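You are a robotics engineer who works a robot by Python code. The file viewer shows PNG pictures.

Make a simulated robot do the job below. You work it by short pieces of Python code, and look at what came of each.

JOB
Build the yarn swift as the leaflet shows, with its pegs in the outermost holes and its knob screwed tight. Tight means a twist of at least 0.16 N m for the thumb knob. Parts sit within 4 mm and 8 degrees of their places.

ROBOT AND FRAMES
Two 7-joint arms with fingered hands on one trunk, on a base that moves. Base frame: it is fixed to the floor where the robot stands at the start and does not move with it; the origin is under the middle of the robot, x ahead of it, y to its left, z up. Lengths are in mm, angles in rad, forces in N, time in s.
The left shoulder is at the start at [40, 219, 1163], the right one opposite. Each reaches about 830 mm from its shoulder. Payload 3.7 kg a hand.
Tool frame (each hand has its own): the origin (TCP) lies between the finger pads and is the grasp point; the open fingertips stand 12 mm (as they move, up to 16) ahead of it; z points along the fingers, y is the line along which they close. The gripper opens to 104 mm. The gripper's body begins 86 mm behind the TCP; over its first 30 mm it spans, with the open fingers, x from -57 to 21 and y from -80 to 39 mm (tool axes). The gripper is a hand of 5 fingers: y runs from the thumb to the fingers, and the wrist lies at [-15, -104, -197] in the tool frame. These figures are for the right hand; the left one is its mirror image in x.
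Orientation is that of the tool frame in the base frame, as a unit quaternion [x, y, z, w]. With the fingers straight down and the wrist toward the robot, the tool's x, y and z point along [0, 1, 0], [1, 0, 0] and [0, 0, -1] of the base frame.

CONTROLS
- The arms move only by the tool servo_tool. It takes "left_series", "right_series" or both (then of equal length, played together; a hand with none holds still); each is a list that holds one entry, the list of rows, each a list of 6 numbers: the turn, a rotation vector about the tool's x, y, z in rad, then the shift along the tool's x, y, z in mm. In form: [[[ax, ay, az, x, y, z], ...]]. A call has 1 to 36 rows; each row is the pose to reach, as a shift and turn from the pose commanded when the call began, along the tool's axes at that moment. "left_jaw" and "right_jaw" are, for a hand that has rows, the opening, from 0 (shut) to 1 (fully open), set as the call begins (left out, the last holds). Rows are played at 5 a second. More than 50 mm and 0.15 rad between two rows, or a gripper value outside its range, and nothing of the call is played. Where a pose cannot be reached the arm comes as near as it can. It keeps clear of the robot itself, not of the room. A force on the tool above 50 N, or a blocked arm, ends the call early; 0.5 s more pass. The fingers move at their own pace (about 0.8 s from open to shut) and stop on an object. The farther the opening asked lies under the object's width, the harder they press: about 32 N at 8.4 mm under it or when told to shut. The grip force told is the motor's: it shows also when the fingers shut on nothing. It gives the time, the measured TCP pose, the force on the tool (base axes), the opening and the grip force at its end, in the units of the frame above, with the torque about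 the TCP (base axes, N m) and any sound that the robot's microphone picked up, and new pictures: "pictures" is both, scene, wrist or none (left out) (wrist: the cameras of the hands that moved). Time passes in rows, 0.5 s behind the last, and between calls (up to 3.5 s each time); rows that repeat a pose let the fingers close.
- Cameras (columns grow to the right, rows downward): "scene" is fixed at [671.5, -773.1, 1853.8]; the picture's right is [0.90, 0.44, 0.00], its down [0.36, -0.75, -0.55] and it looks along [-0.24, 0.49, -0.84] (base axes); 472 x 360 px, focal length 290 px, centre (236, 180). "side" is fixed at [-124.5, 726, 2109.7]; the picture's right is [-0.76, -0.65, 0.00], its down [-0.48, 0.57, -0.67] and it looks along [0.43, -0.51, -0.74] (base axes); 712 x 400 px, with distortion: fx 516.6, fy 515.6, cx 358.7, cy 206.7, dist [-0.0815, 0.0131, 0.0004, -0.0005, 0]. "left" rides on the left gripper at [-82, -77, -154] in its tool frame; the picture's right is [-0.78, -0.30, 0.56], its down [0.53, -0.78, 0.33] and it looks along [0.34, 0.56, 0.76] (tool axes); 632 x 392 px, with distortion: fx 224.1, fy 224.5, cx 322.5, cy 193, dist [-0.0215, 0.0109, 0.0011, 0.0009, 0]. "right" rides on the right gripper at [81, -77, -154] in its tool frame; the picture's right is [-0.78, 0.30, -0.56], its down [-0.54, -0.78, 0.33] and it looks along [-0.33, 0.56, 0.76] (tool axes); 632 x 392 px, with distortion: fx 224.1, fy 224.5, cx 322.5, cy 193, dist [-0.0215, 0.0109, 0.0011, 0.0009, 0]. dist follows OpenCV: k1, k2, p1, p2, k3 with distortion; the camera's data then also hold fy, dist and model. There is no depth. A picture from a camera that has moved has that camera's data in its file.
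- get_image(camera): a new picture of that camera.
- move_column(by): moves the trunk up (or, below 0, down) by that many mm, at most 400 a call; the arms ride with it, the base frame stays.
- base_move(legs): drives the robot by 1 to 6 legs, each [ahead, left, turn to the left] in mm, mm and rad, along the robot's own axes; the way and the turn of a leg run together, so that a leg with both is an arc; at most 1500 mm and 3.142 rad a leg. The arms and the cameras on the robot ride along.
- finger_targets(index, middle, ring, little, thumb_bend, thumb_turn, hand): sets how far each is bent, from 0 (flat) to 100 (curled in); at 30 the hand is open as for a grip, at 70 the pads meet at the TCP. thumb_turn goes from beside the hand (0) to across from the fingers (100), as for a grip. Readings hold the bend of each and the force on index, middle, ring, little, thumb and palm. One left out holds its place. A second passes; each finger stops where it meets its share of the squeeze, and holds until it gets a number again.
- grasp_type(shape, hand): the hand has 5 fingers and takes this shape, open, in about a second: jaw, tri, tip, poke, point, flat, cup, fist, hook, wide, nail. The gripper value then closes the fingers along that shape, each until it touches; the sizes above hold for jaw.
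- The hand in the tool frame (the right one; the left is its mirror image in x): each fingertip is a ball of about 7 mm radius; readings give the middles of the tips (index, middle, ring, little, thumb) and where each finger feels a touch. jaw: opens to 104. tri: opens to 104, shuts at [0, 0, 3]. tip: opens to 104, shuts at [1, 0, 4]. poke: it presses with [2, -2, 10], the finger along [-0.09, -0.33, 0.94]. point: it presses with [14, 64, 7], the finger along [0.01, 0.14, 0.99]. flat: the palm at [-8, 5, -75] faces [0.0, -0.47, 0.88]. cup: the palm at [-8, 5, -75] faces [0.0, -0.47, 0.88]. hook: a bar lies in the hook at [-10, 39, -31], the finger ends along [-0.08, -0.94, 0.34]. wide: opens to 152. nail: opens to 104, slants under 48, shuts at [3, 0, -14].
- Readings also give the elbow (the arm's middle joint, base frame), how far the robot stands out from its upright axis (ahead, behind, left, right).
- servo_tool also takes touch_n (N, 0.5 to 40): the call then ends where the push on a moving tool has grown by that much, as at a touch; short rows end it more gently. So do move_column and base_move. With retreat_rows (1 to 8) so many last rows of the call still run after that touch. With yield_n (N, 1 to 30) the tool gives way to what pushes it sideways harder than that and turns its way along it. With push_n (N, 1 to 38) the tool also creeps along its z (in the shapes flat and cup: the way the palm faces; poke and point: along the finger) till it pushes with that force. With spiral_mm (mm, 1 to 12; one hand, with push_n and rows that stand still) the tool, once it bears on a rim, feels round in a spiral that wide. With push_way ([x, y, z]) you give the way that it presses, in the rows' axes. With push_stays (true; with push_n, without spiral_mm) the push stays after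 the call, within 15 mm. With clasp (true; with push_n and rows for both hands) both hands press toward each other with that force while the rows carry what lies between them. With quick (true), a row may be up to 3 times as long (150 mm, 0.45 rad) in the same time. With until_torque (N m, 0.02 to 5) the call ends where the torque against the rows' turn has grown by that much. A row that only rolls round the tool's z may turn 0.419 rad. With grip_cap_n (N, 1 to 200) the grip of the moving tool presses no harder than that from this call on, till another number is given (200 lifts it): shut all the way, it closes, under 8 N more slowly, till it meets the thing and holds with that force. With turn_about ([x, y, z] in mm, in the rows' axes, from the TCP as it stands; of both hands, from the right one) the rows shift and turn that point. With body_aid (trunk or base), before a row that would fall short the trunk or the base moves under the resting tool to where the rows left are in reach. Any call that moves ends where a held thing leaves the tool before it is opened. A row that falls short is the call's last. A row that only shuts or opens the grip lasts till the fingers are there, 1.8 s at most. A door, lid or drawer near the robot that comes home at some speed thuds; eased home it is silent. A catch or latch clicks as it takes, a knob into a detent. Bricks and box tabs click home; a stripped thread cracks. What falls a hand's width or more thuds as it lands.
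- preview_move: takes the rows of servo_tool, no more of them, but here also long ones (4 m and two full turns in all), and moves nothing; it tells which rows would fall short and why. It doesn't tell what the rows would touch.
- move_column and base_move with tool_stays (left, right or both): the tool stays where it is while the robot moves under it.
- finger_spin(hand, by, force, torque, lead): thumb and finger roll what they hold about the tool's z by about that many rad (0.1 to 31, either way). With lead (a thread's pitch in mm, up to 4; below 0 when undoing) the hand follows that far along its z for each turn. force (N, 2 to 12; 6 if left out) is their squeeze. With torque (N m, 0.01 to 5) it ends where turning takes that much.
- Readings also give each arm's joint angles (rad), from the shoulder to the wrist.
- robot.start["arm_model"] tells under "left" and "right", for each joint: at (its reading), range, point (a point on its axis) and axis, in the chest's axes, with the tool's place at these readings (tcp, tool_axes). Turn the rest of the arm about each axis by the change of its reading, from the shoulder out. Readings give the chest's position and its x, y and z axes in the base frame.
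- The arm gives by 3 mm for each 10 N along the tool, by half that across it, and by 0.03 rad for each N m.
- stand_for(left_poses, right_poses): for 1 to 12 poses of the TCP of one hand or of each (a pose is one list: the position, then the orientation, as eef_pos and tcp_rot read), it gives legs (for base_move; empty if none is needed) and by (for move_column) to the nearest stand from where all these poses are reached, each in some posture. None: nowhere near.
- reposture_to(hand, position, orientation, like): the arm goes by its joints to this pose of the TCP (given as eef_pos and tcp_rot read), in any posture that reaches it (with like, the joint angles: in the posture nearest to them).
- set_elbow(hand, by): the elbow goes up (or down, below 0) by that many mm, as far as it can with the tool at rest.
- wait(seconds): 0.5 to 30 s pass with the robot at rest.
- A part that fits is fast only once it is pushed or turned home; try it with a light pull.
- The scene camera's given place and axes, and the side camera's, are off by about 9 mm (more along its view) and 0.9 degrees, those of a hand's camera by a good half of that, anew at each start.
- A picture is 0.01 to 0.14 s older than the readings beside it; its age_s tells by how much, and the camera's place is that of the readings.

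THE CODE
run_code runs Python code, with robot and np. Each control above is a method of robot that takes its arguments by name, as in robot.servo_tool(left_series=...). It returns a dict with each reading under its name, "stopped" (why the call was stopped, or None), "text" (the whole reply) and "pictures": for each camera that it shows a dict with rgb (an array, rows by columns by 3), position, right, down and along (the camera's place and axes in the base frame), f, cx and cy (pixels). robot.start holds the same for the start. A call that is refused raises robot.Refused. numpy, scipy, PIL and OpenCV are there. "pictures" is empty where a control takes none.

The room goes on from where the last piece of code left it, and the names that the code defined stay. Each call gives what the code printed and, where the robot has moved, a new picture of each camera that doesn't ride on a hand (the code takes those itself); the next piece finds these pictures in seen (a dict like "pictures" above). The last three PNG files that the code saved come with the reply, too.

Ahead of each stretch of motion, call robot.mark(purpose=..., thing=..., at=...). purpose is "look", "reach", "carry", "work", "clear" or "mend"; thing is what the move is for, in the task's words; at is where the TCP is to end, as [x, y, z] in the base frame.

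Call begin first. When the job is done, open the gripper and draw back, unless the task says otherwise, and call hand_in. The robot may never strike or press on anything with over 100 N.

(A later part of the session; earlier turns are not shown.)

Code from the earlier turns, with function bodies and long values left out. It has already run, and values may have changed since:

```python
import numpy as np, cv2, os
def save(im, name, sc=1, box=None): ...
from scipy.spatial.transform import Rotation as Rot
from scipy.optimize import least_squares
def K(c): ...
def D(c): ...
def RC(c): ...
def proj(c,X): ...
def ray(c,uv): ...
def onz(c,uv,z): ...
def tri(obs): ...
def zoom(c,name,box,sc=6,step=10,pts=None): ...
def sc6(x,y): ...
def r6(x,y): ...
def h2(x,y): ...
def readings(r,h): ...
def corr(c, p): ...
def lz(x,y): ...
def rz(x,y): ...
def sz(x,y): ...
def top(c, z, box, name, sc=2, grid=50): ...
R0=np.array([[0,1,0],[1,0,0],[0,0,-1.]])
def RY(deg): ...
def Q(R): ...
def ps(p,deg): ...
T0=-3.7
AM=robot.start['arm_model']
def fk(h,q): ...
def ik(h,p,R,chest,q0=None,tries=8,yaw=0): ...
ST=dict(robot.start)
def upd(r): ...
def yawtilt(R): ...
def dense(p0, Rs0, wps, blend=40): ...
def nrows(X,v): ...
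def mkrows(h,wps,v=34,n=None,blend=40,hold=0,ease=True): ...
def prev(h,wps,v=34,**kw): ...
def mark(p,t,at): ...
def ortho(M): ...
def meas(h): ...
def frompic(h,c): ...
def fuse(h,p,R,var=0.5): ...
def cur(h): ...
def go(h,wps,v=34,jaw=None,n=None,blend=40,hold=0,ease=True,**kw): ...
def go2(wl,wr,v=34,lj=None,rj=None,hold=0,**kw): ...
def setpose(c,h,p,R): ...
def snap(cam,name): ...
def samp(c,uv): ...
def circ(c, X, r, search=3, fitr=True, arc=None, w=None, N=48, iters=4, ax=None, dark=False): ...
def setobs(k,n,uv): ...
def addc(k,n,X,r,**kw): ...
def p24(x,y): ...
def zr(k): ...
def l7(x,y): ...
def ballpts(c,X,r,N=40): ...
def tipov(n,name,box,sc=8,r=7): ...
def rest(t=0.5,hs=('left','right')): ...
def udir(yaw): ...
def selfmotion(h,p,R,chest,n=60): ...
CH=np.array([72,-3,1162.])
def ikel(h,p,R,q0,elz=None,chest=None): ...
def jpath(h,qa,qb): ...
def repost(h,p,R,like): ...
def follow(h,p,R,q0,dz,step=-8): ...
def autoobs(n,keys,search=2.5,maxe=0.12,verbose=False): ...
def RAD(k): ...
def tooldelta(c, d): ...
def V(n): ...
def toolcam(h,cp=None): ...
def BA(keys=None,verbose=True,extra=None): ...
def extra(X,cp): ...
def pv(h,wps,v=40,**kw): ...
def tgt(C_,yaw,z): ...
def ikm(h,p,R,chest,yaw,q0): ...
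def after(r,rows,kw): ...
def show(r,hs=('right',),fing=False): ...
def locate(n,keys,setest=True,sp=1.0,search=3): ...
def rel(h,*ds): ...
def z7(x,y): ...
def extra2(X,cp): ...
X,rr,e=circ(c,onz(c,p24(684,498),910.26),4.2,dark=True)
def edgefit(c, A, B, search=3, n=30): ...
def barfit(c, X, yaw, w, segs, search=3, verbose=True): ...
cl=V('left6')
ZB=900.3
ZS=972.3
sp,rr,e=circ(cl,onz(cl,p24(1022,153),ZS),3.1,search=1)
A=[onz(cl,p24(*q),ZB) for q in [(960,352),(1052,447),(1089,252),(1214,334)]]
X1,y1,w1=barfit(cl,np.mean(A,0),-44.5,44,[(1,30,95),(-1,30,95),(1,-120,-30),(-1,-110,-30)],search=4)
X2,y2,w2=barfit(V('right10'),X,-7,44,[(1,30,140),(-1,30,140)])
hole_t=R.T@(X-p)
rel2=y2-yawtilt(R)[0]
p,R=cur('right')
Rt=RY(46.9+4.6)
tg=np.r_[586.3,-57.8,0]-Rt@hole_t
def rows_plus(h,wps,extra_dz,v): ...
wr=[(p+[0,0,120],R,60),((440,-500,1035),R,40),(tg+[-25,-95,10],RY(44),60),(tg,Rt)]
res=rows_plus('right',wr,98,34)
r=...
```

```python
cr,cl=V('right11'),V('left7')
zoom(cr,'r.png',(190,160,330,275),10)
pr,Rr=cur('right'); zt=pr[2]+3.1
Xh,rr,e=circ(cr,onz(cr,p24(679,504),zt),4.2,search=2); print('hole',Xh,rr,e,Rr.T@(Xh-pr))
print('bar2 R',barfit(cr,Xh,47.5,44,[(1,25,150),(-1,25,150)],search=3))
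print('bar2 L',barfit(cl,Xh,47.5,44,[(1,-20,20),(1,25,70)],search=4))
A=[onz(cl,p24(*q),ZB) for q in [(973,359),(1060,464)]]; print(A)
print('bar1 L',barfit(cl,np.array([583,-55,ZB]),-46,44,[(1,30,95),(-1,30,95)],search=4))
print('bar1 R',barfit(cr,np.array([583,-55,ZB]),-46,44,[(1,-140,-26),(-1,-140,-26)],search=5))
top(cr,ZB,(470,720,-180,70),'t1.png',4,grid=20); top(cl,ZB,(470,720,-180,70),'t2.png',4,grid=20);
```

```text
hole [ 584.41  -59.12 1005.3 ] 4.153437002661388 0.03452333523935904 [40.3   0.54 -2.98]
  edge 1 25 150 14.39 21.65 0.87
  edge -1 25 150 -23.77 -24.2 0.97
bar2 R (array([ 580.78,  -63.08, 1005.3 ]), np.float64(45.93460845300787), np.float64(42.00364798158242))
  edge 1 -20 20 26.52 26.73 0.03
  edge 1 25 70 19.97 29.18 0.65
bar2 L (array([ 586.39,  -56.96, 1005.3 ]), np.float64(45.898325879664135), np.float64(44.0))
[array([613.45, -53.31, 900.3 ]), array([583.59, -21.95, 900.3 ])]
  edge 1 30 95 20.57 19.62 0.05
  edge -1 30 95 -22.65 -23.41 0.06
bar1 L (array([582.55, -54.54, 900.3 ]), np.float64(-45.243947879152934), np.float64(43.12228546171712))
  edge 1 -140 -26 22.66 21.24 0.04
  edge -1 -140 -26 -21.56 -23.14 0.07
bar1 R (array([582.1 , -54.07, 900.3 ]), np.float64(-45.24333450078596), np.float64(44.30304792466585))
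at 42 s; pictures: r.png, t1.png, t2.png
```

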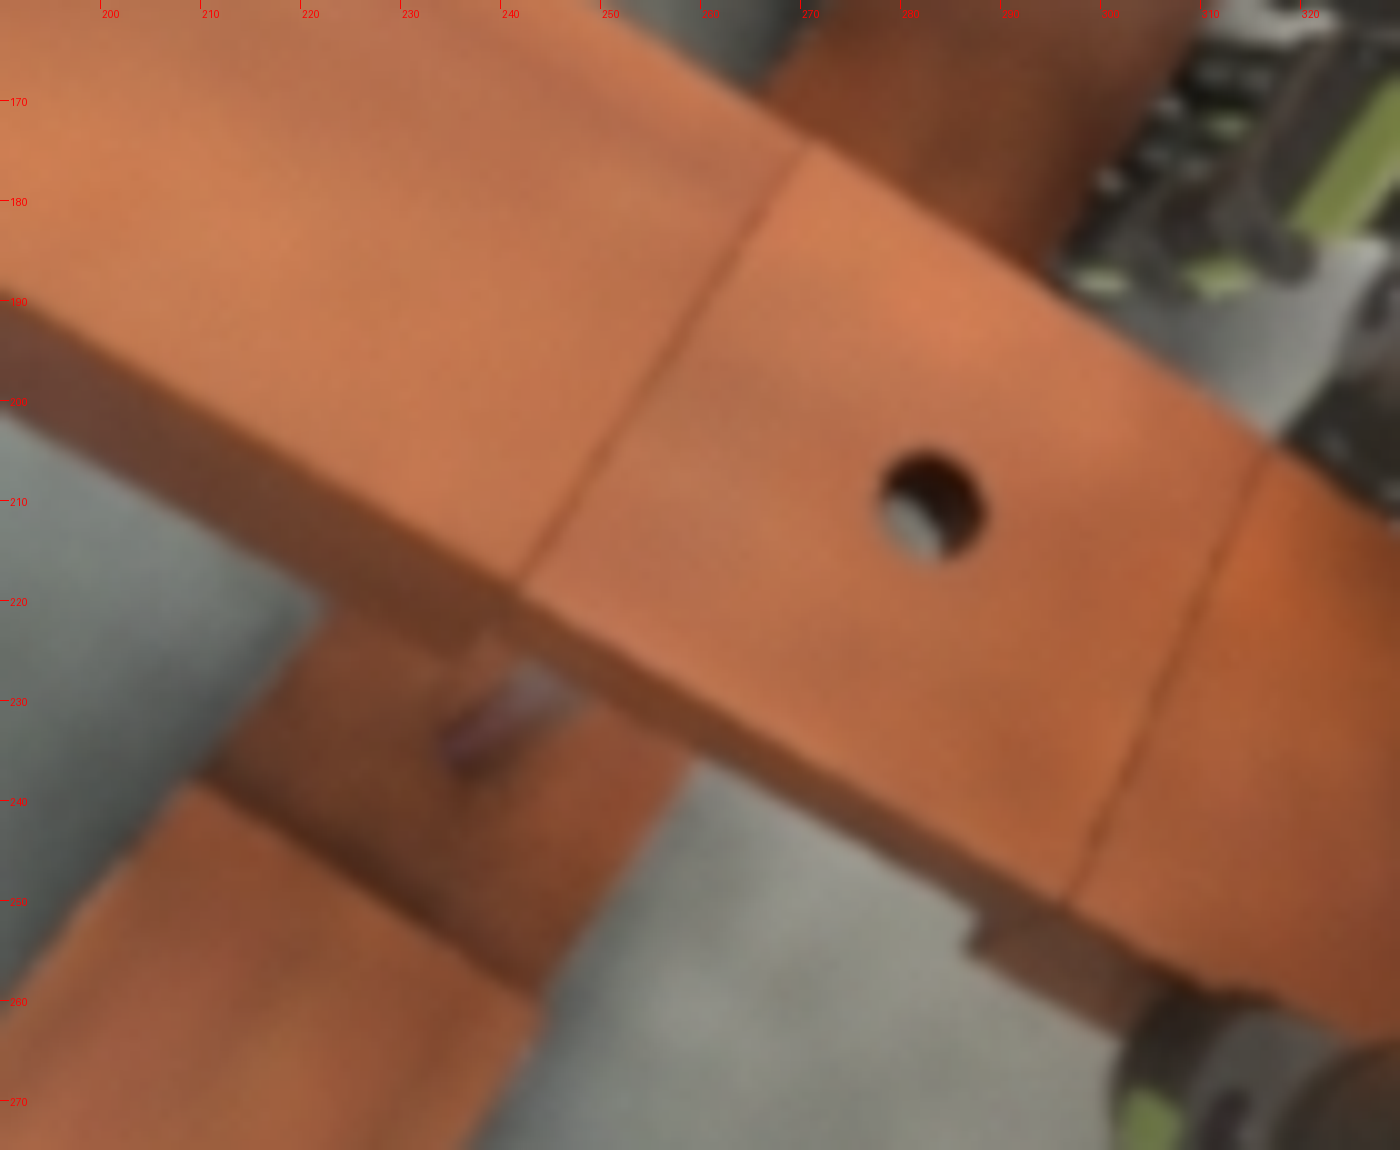

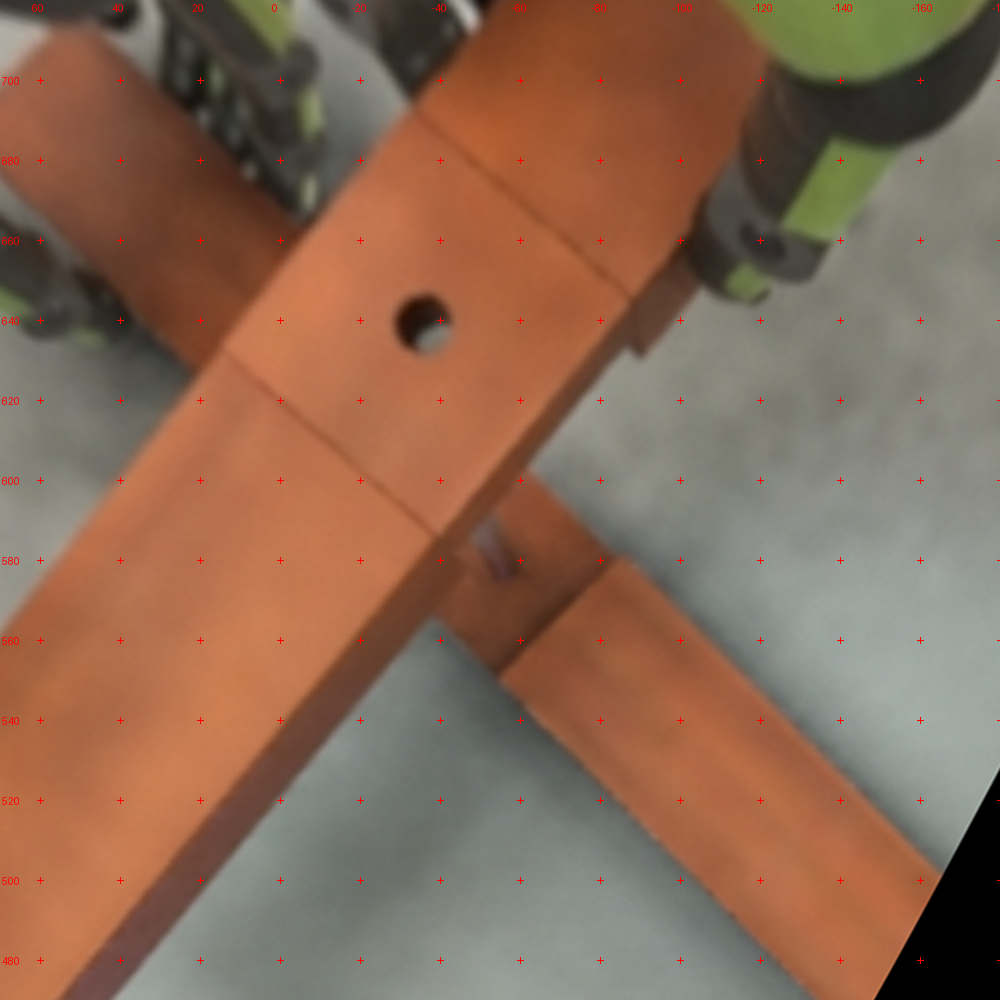

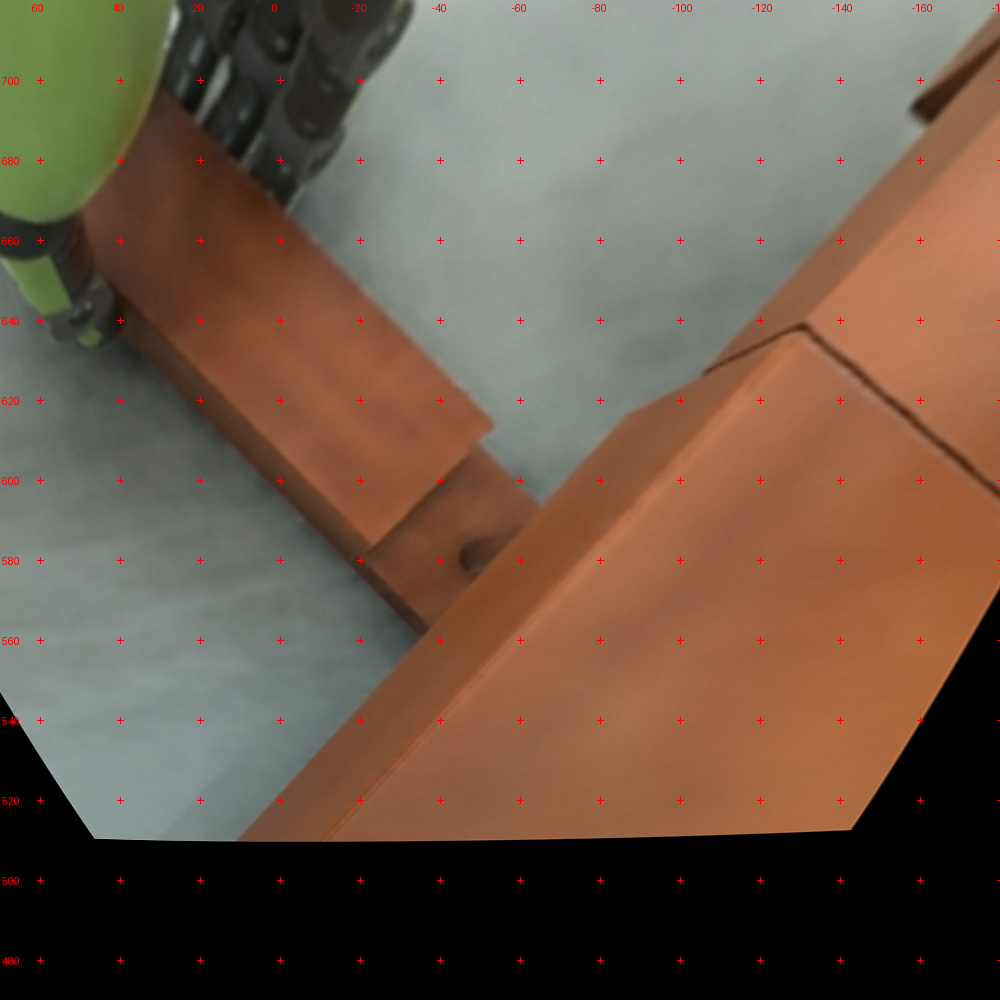

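```python
def edgeobs(c,A,B,srpx=4,n=20):
    s=np.linspace(0,1,n); Pm=A+np.outer(s,B-A); uv=proj(c,Pm); tv=proj(c,Pm+(B-A)*1e-3)-uv; tv/=np.linalg.norm(tv,axis=1)[:,None]; nn=np.c_[-tv[:,1],tv[:,0]]
    t=np.linspace(-srpx,srpx,41); f=lambda o:samp(c,uv[:,None,:]+nn[:,None,:]*(t+o)[None,:,None])
    g=np.linalg.norm(f(.6)-f(-.6),axis=-1); im=g.argmax(1)
    g2=(np.maximum(g-0.6*g.max(1,keepdims=True),0)+1e-9)*(np.abs(t[None]-t[im][:,None])<1.6); te=(g2*t).sum(1)/g2.sum(1)
    ok=(uv[:,0]>3)&(uv[:,0]<629)&(uv[:,1]>3)&(uv[:,1]<389)&(g.max(1)>6)
    return s[ok],(uv+nn*te[:,None])[ok],nn[ok]
def posefit(p0,Rm,edges,points,prior=(.03,.03,.1,5,5,5),srs=(6,3,2)):
    # edges: (cam, A, B) in the part's frame; points: (cam, X, uv, sigma)
    d=np.zeros(6)
    def T(d,X): return p0+d[3:]+(np.atleast_2d(X)@(Rm@Rot.from_rotvec(d[:3]).as_matrix()).T)
    if points:
        d=least_squares(lambda d:np.concatenate([d/prior]+[(proj(c,T(d,X))[0]-uv)/s for c,X,uv,s in points]),d,x_scale=[.01]*3+[1]*3).x
    for sr in srs:
        eo=[(c,np.array(A,float),np.array(B,float),edgeobs(c,T(d,A)[0],T(d,B)[0],sr)) for c,A,B in edges]
        def f(d):
            o=[d/prior]+[(proj(c,T(d,X))[0]-uv)/s for c,X,uv,s in points]
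            for c,A,B,(s,uv,nn) in eo:
                if len(s): o.append(((proj(c,T(d,A+np.outer(s,B-A)))-uv)*nn).sum(1)/1.0)
            return np.concatenate(o)
        s_=least_squares(f,d,x_scale=[.01]*3+[1]*3,loss='cauchy',f_scale=1); d=s_.x
    for c,A,B,(s,uv,nn) in eo:
        if len(s): e=((proj(c,T(d,A+np.outer(s,B-A)))-uv)*nn).sum(1); print('  e',A,B,len(s),np.median(e).round(2),np.median(abs(e)).round(2))
    for c,X,uv,s in points: print('  p',X,proj(c,T(d,X))[0]-uv)
    return p0+d[3:],Rm@Rot.from_rotvec(d[:3]).as_matrix()
# part frame as the tool frame: x along, y across, z down, origin at the hole's top
pts=[(cr,(0,0,0),proj(cr,Xh)[0],.2),(cr,(22.5,22,0),(271.2,174.4),.6),(cr,(22.5,-22,0),(241.8,219),.6),(cr,(-22.5,22,0),(316.8,204.3),.6),(cr,(-22.5,-22,0),(296.7,250.3),.6),(cr,(170,22,0),p24(174,108),1)]
ed=[(cr,(0,22,0),(160,22,0)),(cr,(-20,-22,0),(160,-22,0)),(cr,(30,-22,22),(150,-22,22)),(cr,(170,-15,0),(170,18,0))]
pb,Rb2=posefit(Xh,RY(51),ed,pts); print(pb,yawtilt(Rb2),Rr.T@(pb-pr))
pts2=pts+[(cl,(22.5,22,0),p24(951,174),2.5),(cl,(22.5,22,22),p24(987,267),2.5),(cl,(-22.5,22,0),p24(793,60),2.5)]
pb_,Rb_=posefit(Xh,RY(51),ed,pts2); print(pb_,yawtilt(Rb_),Rr.T@(pb_-pr))
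def ikhome(h,p,R,q0,w=1):
    lo,hi=np.array(AM[h]['range']).T; home=np.array(AM[h]['at']); pp=np.array(p)-CH
    f=lambda q:np.r_[fk(h,q)[0]-pp,200*Rot.from_matrix(fk(h,q)[1].T@R).as_rotvec(),0.3*w*(q-home)]
    q=least_squares(f,np.clip(q0,lo+1e-3,hi-1e-3),bounds=(lo,hi)).x; return q,(fk(h,q)[2][3]+CH).round()
q=np.array(ST['right_joint angles'])
print(ikhome('right',pr,Rr,q)); print(ikhome('right',pr-[0,0,105],Rr,q)); print(ikhome('right',(455,-505,1035),RY(T0),np.array([-0.075,1.176,0.693,1.925,1.227,-1.609,0.141])))
qq,_=ikel('right',pr-[0,0,105],Rr,q); print('minnorm',qq,fk('right',qq)[2][3]+CH)
```

```text
e [ 0. 22.  0.] [160.  22.   0.] 20 0.39 0.43
  e [-20. -22.   0.] [160. -22.   0.] 20 0.02 0.22
  e [ 30. -22.  22.] [150. -22.  22.] 20 -0.33 0.33
  e [170. -15.   0.] [170.  18.   0.] 19 0.05 0.07
  p (0, 0, 0) [-0.   -0.02]
  p (22.5, 22, 0) [-0.06 -0.34]
  p (22.5, -22, 0) [0.21 0.11]
  p (-22.5, 22, 0) [-0.22 -0.5 ]
  p (-22.5, -22, 0) [-0.42  0.03]
  p (170, 22, 0) [ 0.48 -0.43]
[ 587.14  -57.94 1000.05] [49.1   0.39 -4.19] [38.88  3.16  2.27]
  e [ 0. 22.  0.] [160.  22.   0.] 20 0.41 0.42
  e [-20. -22.   0.] [160. -22.   0.] 20 0.03 0.2
  e [ 30. -22.  22.] [150. -22.  22.] 20 -0.37 0.37
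  e [170. -15.   0.] [170.  18.   0.] 19 0.04 0.07
  p (0, 0, 0) [-0.01 -0.03]
  p (22.5, 22, 0) [-0.08 -0.39]
  p (22.5, -22, 0) [0.07 0.08]
  p (-22.5, 22, 0) [-0.11 -0.49]
  p (-22.5, -22, 0) [-0.4   0.12]
  p (170, 22, 0) [ 0.54 -0.36]
  p (22.5, 22, 0) [-1.15 -0.88]
  p (22.5, 22, 22) [-1.06  0.71]
  p (-22.5, 22, 0) [-0.82  1.28]
[ 586.94  -58.02 1000.43] [49.02  0.44 -4.34] [38.99  2.98  1.89]
(array([ 0.96,  0.23, -0.4 ,  1.59,  0.87, -1.75, -0.22]), array([ 376., -284., 1000.]))
(array([ 0.74,  0.23, -0.41,  1.57,  0.78, -1.55, -0.34]), array([ 334., -285.,  947.]))
(array([-0.54,  1.31,  0.97,  1.91,  1.37, -1.4 ,  0.19]), array([  87., -531., 1102.]))
minnorm [ 0.91  0.47 -0.77  1.57  1.04 -1.31 -0.15] [ 347.78 -350.18  996.46]
at 42 s; pictures: none, as the robot has not moved
```

```python
def handfor(h,pb,Rb,pb_t,Rb_t):
    p,R=cur(h); Rd=Rb_t@Rb.T; return pb_t+Rd@(p-pb),Rd@R
def RYP(yaw,pitch=0,roll=0): return Rot.from_euler('ZYX',[yaw,roll,pitch],degrees=True).as_matrix()@R0
SP=np.array([582.4,-54.0])
ph,Rh=handfor('right',pb_,Rb_,np.r_[SP,987.5],RYP(44.8,0.8))
mark('carry','second base bar',(ph[0],ph[1],897))
r=go('right',[(ph,Rh)],n=3); show(r,('right',),True)
Rb_t=RYP(44.8,0); pb_t=np.r_[SP,987.]
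def fitbar2(nr,nl,pb0,Rb0):
    cr,cl=V(nr),V(nl)
    X,rr,e=circ(cr,pb0,4.2,search=2.5,ax=(Rb0[:,0],Rb0[:,1])); print(' hole',rr,e)
    pts=[(cr,(0,0,0),proj(cr,X)[0],.2)]
    ed=[(cr,(0,22,0),(160,22,0)),(cr,(-20,-22,0),(160,-22,0)),(cr,(30,-22,22),(150,-22,22)),(cr,(170,-15,0),(170,18,0)),(cl,(28,22,22),(80,22,22)),(cl,(-15,22,11),(18,22,11))]
    return posefit(pb0,Rb0,ed,pts,prior=(.03,.03,.05,3,3,3),srs=(8,4,2))
snap('right','right12'); snap('left','left8'); save(V('right12'),'r.png',2.4); save(V('left8'),'l.png',2.4)
pb,Rb2=fitbar2('right12','left8',pb_t,Rb_t); pr,Rr=cur('right'); print(pb,yawtilt(Rb2),Rr.T@(pb-pr))
cr,cl=V('right12'),V('left8')
print('bar1 L',barfit(cl,np.r_[SP,ZB],-45.2,44,[(1,30,95),(-1,30,95)],search=3))
print('bar1 R',barfit(cr,np.r_[SP,ZB],-45.2,44,[(1,-140,-26),(-1,-140,-26)],search=3))
```

```text
dev right [ 0.15 -1.17  1.04] [-0.14 -0.3   0.07]
t 43.3 stopped None
right [609.09 -82.94 986.03] ypr [47.31 -0.7   5.19] F [-0.5, -0.2, -0.9] M [-0.06, -0.02, 0.0] w 33.4 grip 32.2 elb [366.7, -349.5, 1033.6] q [1.04, 0.463, -0.691, 1.627, 1.134, -1.487, 0.014]
  tips [[5.4, 27.2, 3.6], [-11.1, 25.6, 3.3], [-26.7, 26.1, 0.2], [-41.6, 22.1, -12.3], [1.0, -26.5, 3.2]] ff [16.3, 8.2, 4.0, 0.1, 28.4, 0.1] touch [[6.2, 22.5, 3.8], [-11.3, 22.0, 3.9], [-27.2, 21.5, 0.4], None, [0.3, -21.4, 2.7]]
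  >> right joints allow a turn about the tool's z of [2.967, -1.571]
 picdev right [-0.86 -0.79 -0.71]
 picdev left [0.66 0.71 1.79]
 hole 4.3402603599070915 0.047919545467104085
  e [ 0. 22.  0.] [160.  22.   0.] 20 0.32 0.32
  e [-20. -22.   0.] [160. -22.   0.] 20 -0.06 0.12
  e [ 30. -22.  22.] [150. -22.  22.] 20 -0.84 0.84
  e [170. -15.   0.] [170.  18.   0.] 20 -0.01 0.11
  e [28. 22. 22.] [80. 22. 22.] 20 0.19 0.27
  e [-15.  22.  11.] [18. 22. 11.] 20 -0.06 0.09
  p (0, 0, 0) [ 0.17 -0.06]
[581.99 -53.78 988.46] [43.54  0.5   0.08] [39.73  3.35  1.04]
  edge 1 30 95 22.17 22.2 0.07
  edge -1 30 95 -21.08 -20.9 0.05
bar1 L (array([582.75, -54.35, 900.3 ]), np.float64(-45.293695309545605), np.float64(43.179010749312845))
  edge 1 -140 -26 21.3 21.83 0.05
  edge -1 -140 -26 -22.83 -22.67 0.07
bar1 R (array([582.16, -53.76, 900.3 ]), np.float64(-45.37213168525194), np.float64(44.31321280445823))
at 43 s; pictures: scene, side, r.png, l.png
```

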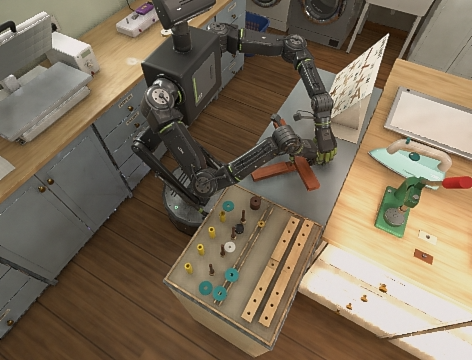

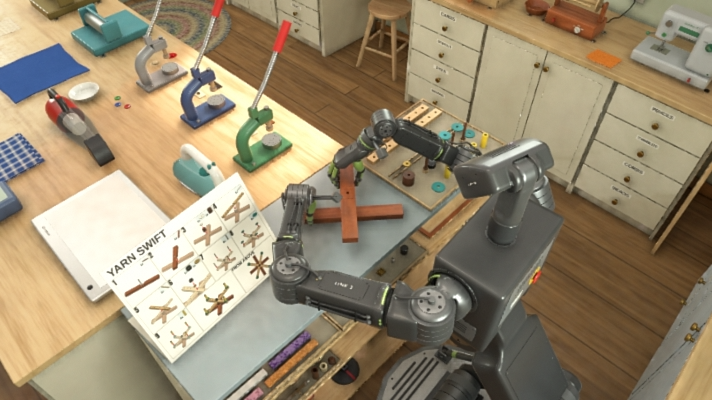

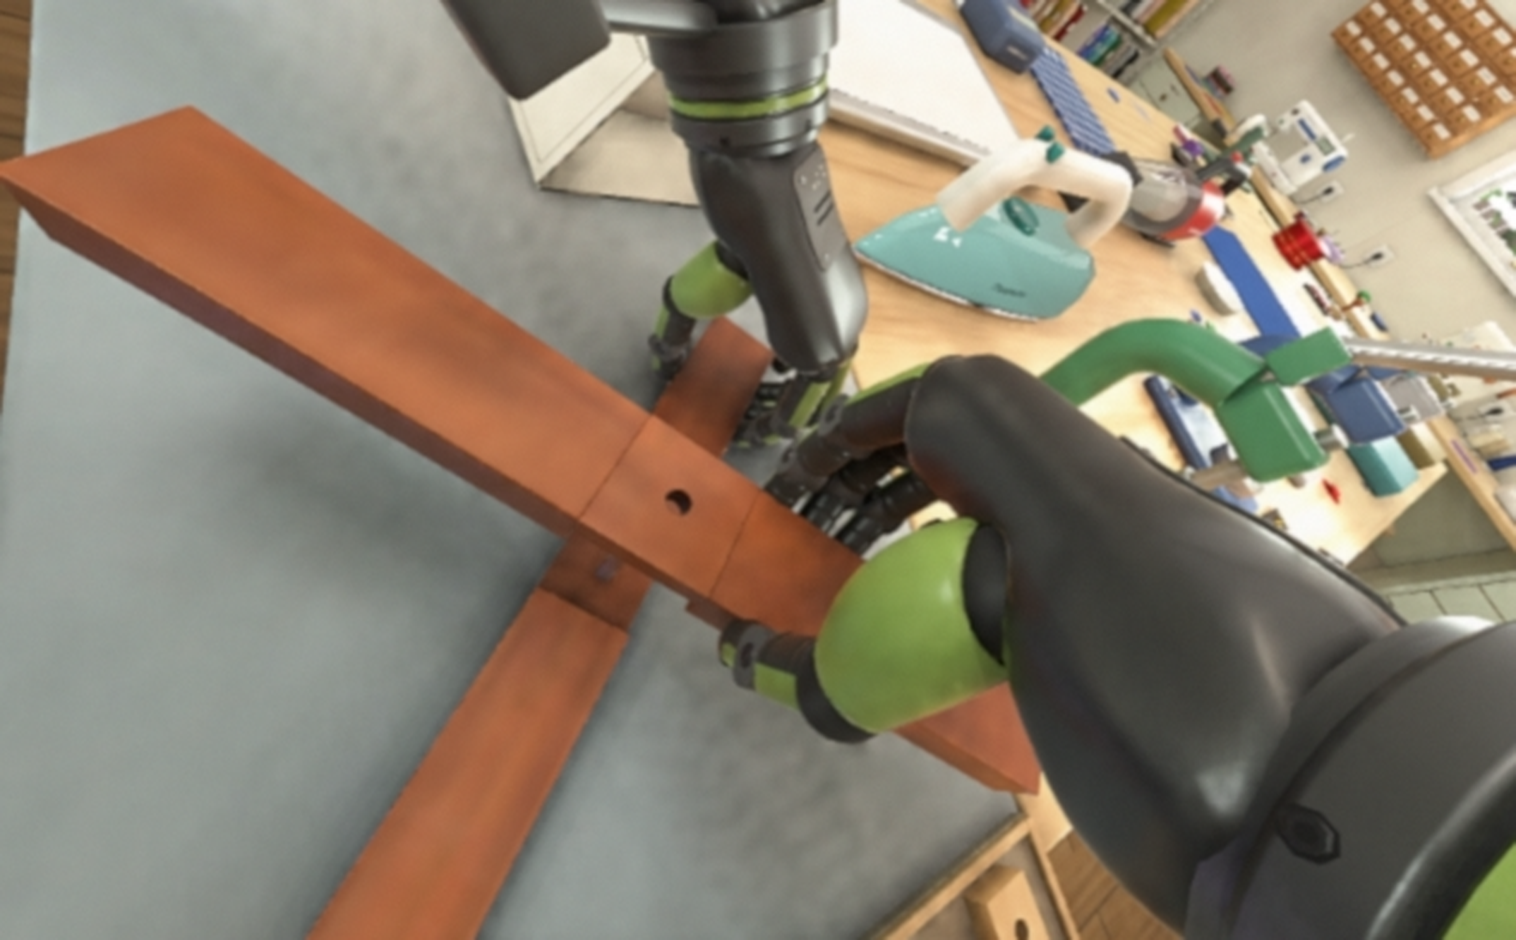

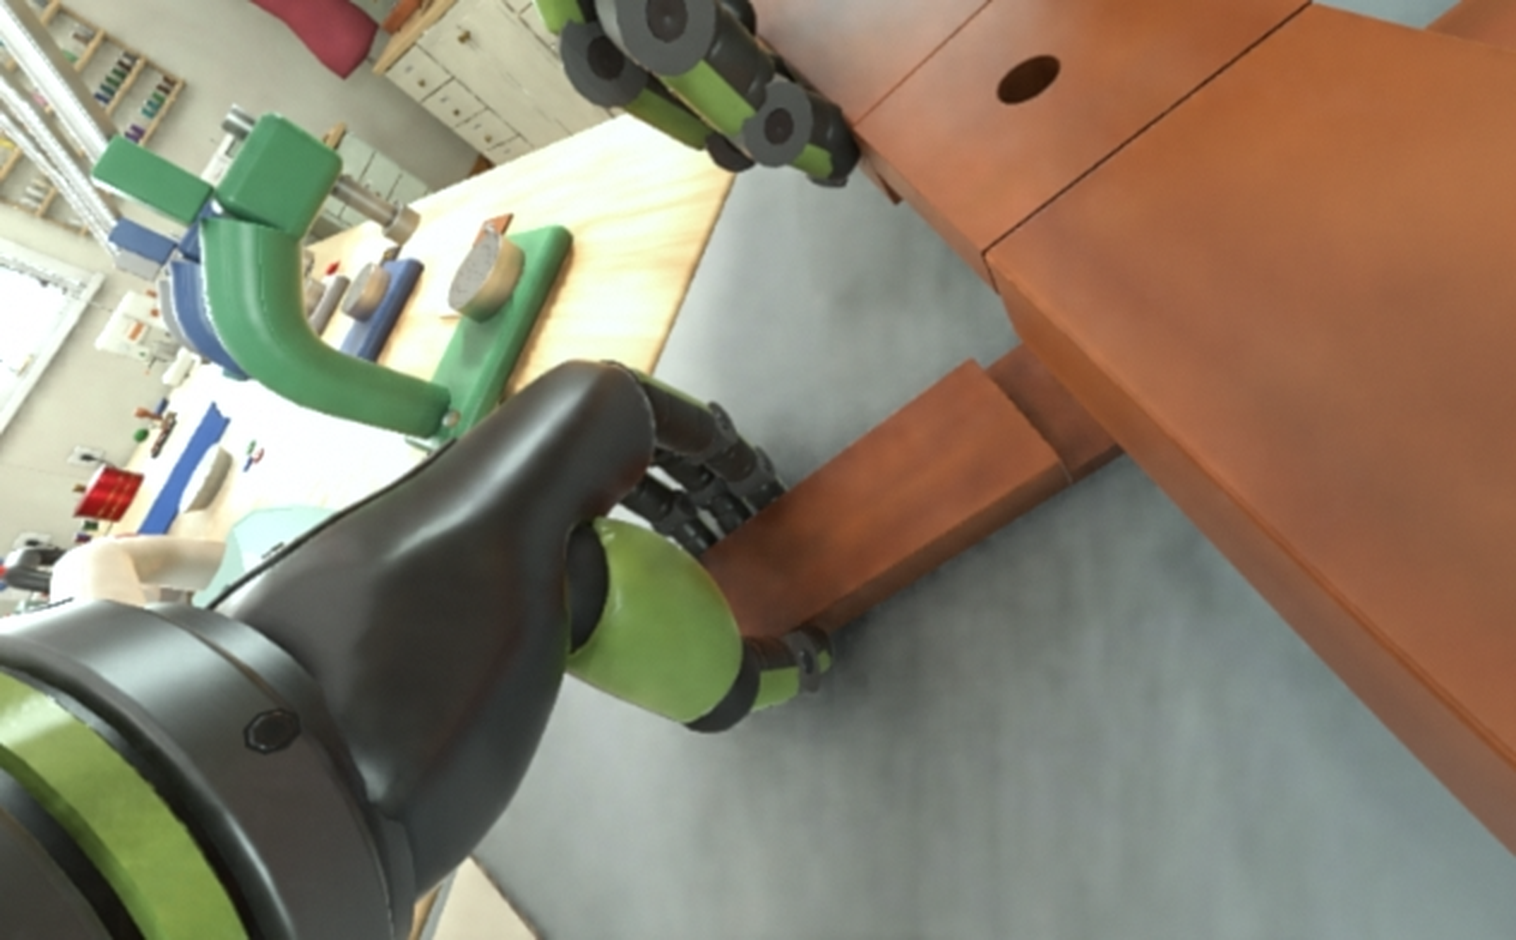

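```python
Xl,rr,e=circ(cl,onz(cl,p24(1029,80),pb[2]),4.2,search=1.5,dark=True); print(Xl,rr,e)
Xr,rr,e=circ(cr,pb,4.2,search=2); print(Xr,rr,e)
H_,res=tri([(cl,proj(cl,Xl)[0]),(cr,proj(cr,Xr)[0])]); print(H_,res)
c5=V('left5'); c5b=dict(c5); 
for k in('position','right','down','along'): c5b[k]=cl[k]
for z in (969,970,971,972):
    print(z,circ(c5b,onz(c5b,p24(1042,166),z),3.0,search=1)[:2])
print('base',circ(c5b,onz(c5b,p24(1086,374),ZB-11),4.2,search=1.5,arc=[(20,200)])[:2])
print('bar1 in left5',barfit(c5b,np.r_[SP,ZB],-45.2,44,[(1,30,95),(-1,30,95)],search=3))
print([onz(c5b,p24(*q),ZB) for q in [(972,359),(1058,466),(1109,260),(1229,359)]])
```

```text
[581.37 -52.29 988.46] 4.317456160567669 0.026319839115734572
[581.84 -53.8  988.46] 4.298955631895818 0.05068092419652695
[582.   -53.59 987.57] [array([-0.7, -0.1]), array([-0.3,  0.1])]
969 (array([583.09, -55.12, 969.  ]), np.float64(3.0547849823664857))
970 (array([582.75, -54.1 , 970.  ]), np.float64(3.0176453471049234))
971 (array([582.41, -53.07, 971.  ]), np.float64(2.9804768762505174))
972 (array([582.07, -52.04, 972.  ]), np.float64(2.9433082824133683))
base (array([583.17, -53.76, 889.3 ]), np.float64(4.525371668747106))
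  edge 1 30 95 22.23 22.98 0.05
  edge -1 30 95 -21.17 -20.07 0.06
bar1 in left5 (array([582.47, -54.07, 900.3 ]), np.float64(-46.01563444481496), np.float64(43.232067519164694))
[array([613.94, -53.35, 900.3 ]), array([584.11, -21.33, 900.3 ]), array([581.4 , -85.26, 900.3 ]), array([551.75, -53.15, 900.3 ])]
at 43 s; pictures: none, as the robot has not moved
```

```python
mark('work','second base bar onto the spindle',(609,-83,897))
SP=np.array([582.4,-53.9])
pb=H_
w1=handfor('right',pb,Rb2,np.r_[SP,984.5],RYP(44.7,0.6)); w2=handfor('right',pb,Rb2,np.r_[SP,967],RYP(44.7,1.2))
r=go('right',[w1+(2,),w2],n=12,ease=False,touch_n=4); show(r,('right','left'),True)
snap('right','right13'); snap('left','left9'); save(V('right13'),'r.png',2.4); save(V('left9'),'l.png',2.4)
```

```text
dev right [-0.68  0.32 -0.83] [-0.04  0.14  0.05]
t 46.1 stopped None
right [609.75 -82.76 964.37] ypr [48.49 -1.25  6.27] F [-0.4, -0.4, -2.4] M [-0.04, -0.02, -0.01] w 33.3 grip 31.6 elb [359.5, -350.8, 1019.3] q [0.993, 0.464, -0.691, 1.606, 1.143, -1.442, -0.035]
  tips [[5.4, 27.2, 3.6], [-10.9, 26.4, 4.4], [-26.7, 26.1, 0.2], [-41.6, 22.1, -12.3], [0.0, -26.1, 3.3]] ff [16.0, 8.7, 4.5, 0.0, 29.3, 0.0] touch [[5.5, 23.0, 3.3], [-9.5, 21.6, 3.9], [-26.3, 21.2, -0.6], None, [0.7, -20.8, 3.6]]
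left [665.45  25.75 896.04] ypr [-48.81  -0.08   0.09] F [0.0, -0.6, 1.3] M [-0.01, 0.03, 0.11] w 36.7 grip 12.3 elb [404.2, 329.1, 1138.8] q [1.489, 0.419, -1.66, 1.311, 1.484, -0.784, 0.068]
  tips [[-6.2, 25.8, 4.4], [10.3, 25.8, 3.5], [27.1, 25.2, 0.6], [43.0, 22.5, -12.4], [0.5, -27.8, 2.8]] ff [10.1, 1.3, 1.3, 0.0, 11.9, 0.0] touch [[-5.7, 20.3, 4.2], [9.8, 19.8, 2.7], [26.4, 19.0, 1.0], None, [0.3, -23.1, 3.0]]
  >> right joints allow a turn about the tool's z of [2.967, -1.571]
 picdev right [ 0.33 -0.87 -1.51]
 picdev left [0.47 0.6  1.57]
at 46 s; pictures: scene, side, r.png, l.png
```

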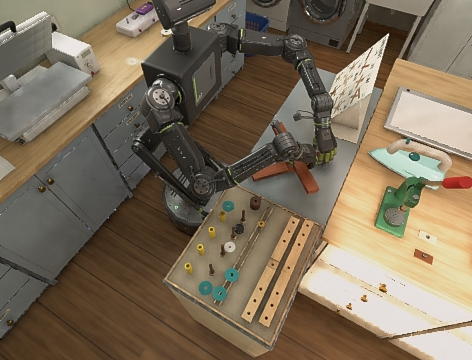

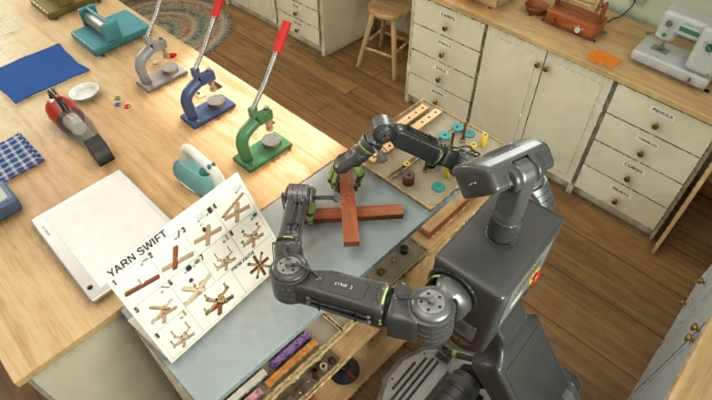

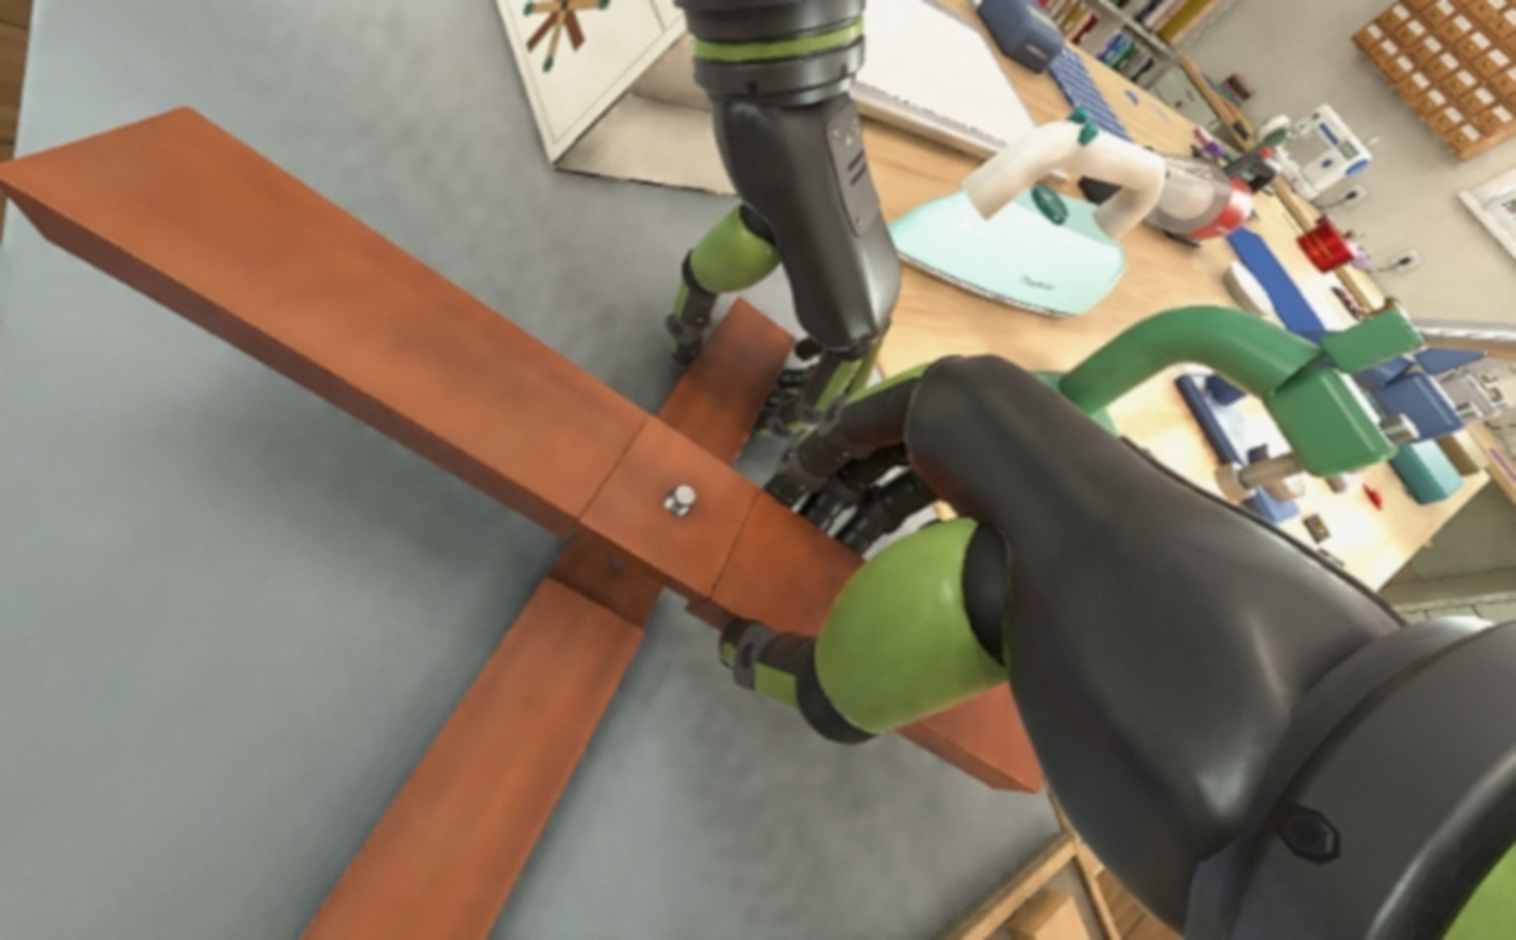

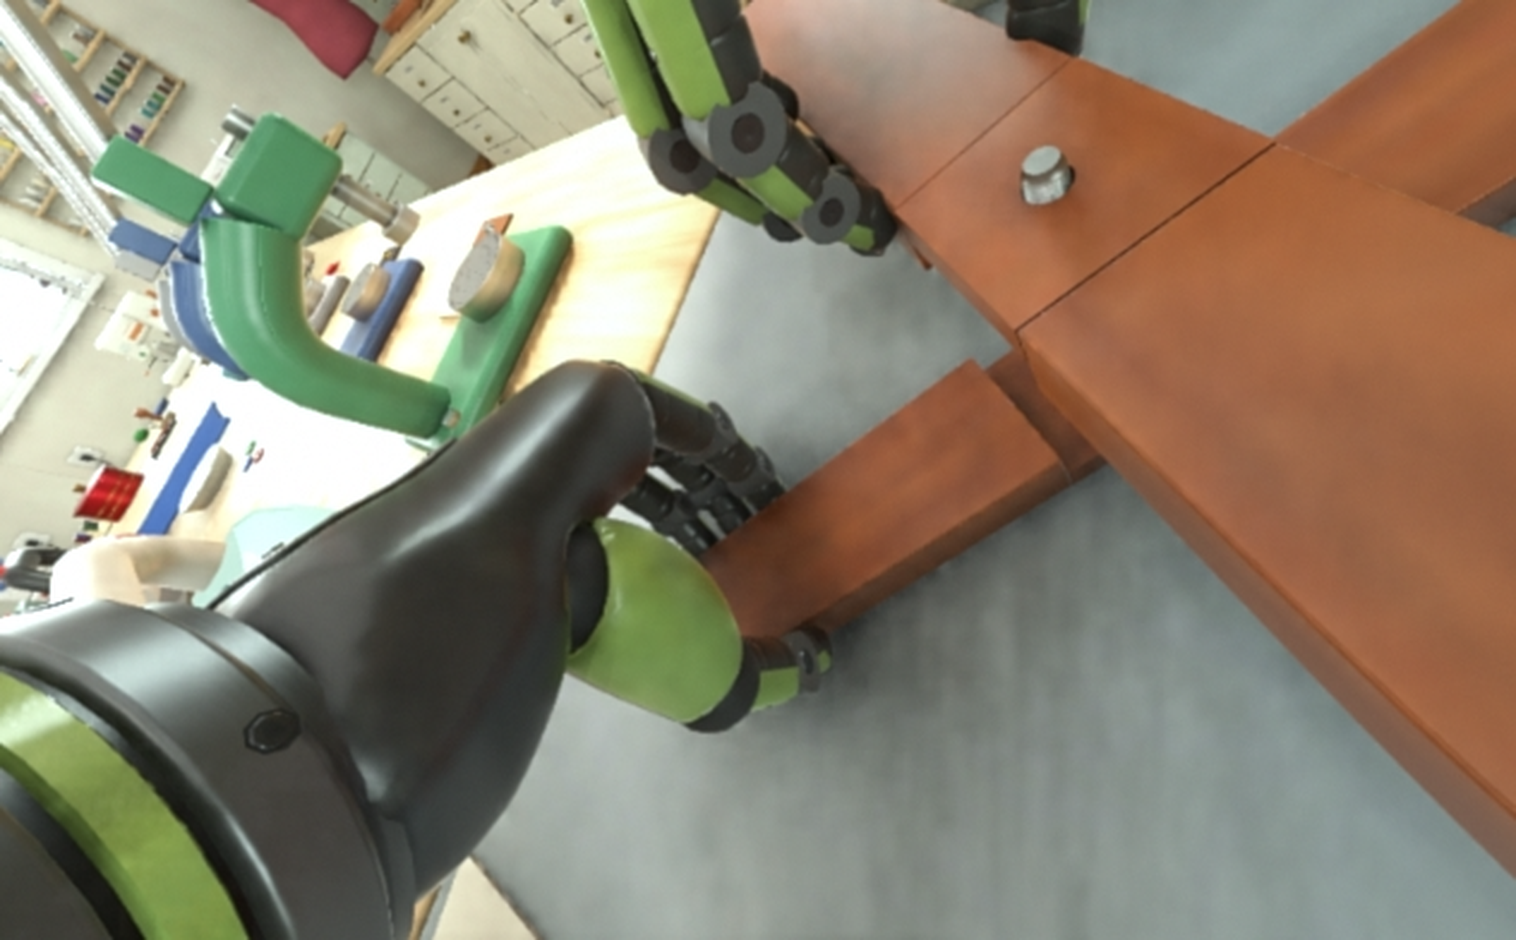

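```python
def fitbar2b(nr,nl,pb0,Rb0):
    cr,cl=V(nr),V(nl)
    ed=[(cr,(0,22,0),(160,22,0)),(cr,(-20,-22,0),(160,-22,0)),(cr,(170,-15,0),(170,18,0)),(cl,(28,22,22),(80,22,22)),(cl,(-20,22,0),(18,22,0)),(cl,(-10,-22,0),(18,-22,0)),(cl,(22.5,-18,0),(22.5,18,0))]
    return posefit(pb0,Rb0,ed,[],prior=(.03,.03,.05,.5,.5,2),srs=(5,3,2))
pb,Rb2=fitbar2b('right13','left9',np.r_[SP,966],RYP(44.7,1)); print(pb,yawtilt(Rb2))
cr,cl=V('right13'),V('left9')
print('bar1 L',barfit(cl,np.r_[SP,ZB],-45.2,44,[(1,30,95),(-1,30,95)],search=3))
print('bar1 R',barfit(cr,np.r_[SP,ZB],-45.2,44,[(1,-140,-26),(-1,-140,-26)],search=3))
print('bar2 R',barfit(cr,pb,44.7,44,[(1,0,150),(-1,0,150)],search=3))
```

```text
e [ 0. 22.  0.] [160.  22.   0.] 20 -0.11 0.39
  e [-20. -22.   0.] [160. -22.   0.] 20 -0.57 0.57
  e [170. -15.   0.] [170.  18.   0.] 20 -0.01 0.07
  e [28. 22. 22.] [80. 22. 22.] 20 0.27 0.27
  e [-20.  22.   0.] [18. 22.  0.] 20 0.34 0.34
  e [-10. -22.   0.] [ 18. -22.   0.] 20 -0.24 0.28
  e [ 22.5 -18.    0. ] [22.5 18.   0. ] 20 -0.21 0.67
[582.36 -53.99 965.56] [45.   -0.47  1.84]
  edge 1 30 95 22.4 22.32 0.07
  edge -1 30 95 -20.97 -20.8 0.06
bar1 L (array([582.89, -54.39, 900.3 ]), np.float64(-45.24366426326148), np.float64(43.24041950010395))
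  edge 1 -140 -26 22.02 22.48 0.07
  edge -1 -140 -26 -22.17 -22.11 0.04
bar1 R (array([582.57, -54.07, 900.3 ]), np.float64(-45.330634911947215), np.float64(44.389309412719484))
  edge 1 0 150 23.03 24.02 0.1
  edge -1 0 150 -21.38 -20.91 0.09
bar2 R (array([582.94, -53.4 , 965.56]), np.float64(44.42183861343544), np.float64(44.67294446266984))
at 46 s; pictures: none, as the robot has not moved
```

```python
w1=handfor('right',pb,Rb2,np.r_[SP,950],RYP(44.8,0.2)); w2=handfor('right',pb,Rb2,np.r_[SP,926],RYP(44.8,0.1)); w3=handfor('right',pb,Rb2,np.r_[SP,897],RYP(44.8,0))
rows=mkrows('right',[w1+(2,),w2],n=8,ease=False)
p0,Ra=cur('right'); last=np.array(rows[-1]); end=np.array(mkrows('right',[w3],n=1,ease=False)[0])
rows+=[[float(a) for a in last+(end-last)*k/10] for k in range(1,11)]
r=after(upd(robot.servo_tool(right_series=[rows],touch_n=6)),{'right':rows},{}); show(r,('right','left'),True)
snap('right','right14'); snap('left','left10'); save(V('right14'),'r.png',2.4); save(V('left10'),'l.png',2.4)
```

```text
dev right [0.25 0.63 0.02] [0.02 0.08 0.04]
t 50.6 stopped stopped in row 18 (right hand): the force on the tool changed by as much as was asked; the commanded pose now lies on the row's line, as far along as the tool got
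right [609.84 -82.7  900.09] ypr [48.33 -0.64  4.48] F [-1.5, -0.5, -0.5] M [0.03, 0.02, 0.0] w 33.2 grip 31.9 elb [342.3, -351.5, 993.5] q [0.887, 0.468, -0.737, 1.59, 1.059, -1.328, -0.084]
  tips [[5.4, 27.2, 3.6], [-10.9, 26.4, 4.4], [-26.7, 26.1, 0.2], [-41.6, 22.1, -12.3], [0.0, -26.1, 3.3]] ff [15.8, 9.0, 4.6, 0.0, 30.1, 0.0] touch [[6.2, 23.4, 4.2], [-9.9, 22.1, 4.4], [-26.6, 21.1, 0.3], None, [1.1, -21.4, 2.4]]
left [665.51  25.82 896.22] ypr [-48.8   -0.07   0.09] F [1.1, -0.4, 0.8] M [-0.01, 0.02, 0.07] w 36.9 grip 11.8 elb [404.2, 329.1, 1138.8] q [1.489, 0.417, -1.66, 1.309, 1.485, -0.784, 0.065]
  tips [[-6.2, 25.8, 4.4], [10.3, 25.8, 3.5], [26.8, 24.8, -0.5], [43.0, 22.5, -12.4], [0.5, -27.8, 2.8]] ff [9.6, 0.8, 1.9, 0.1, 11.9, 0.1] touch [[-6.2, 21.6, 3.9], [8.9, 19.4, 2.9], [26.4, 19.2, -0.1], None, [0.1, -23.2, 2.6]]
  >> right joints allow a turn about the tool's z of [3.142, -1.571]
 picdev right [0.33 0.1  0.88]
 picdev left [0.26 0.53 1.32]
at 51 s; pictures: scene, side, r.png, l.png
```

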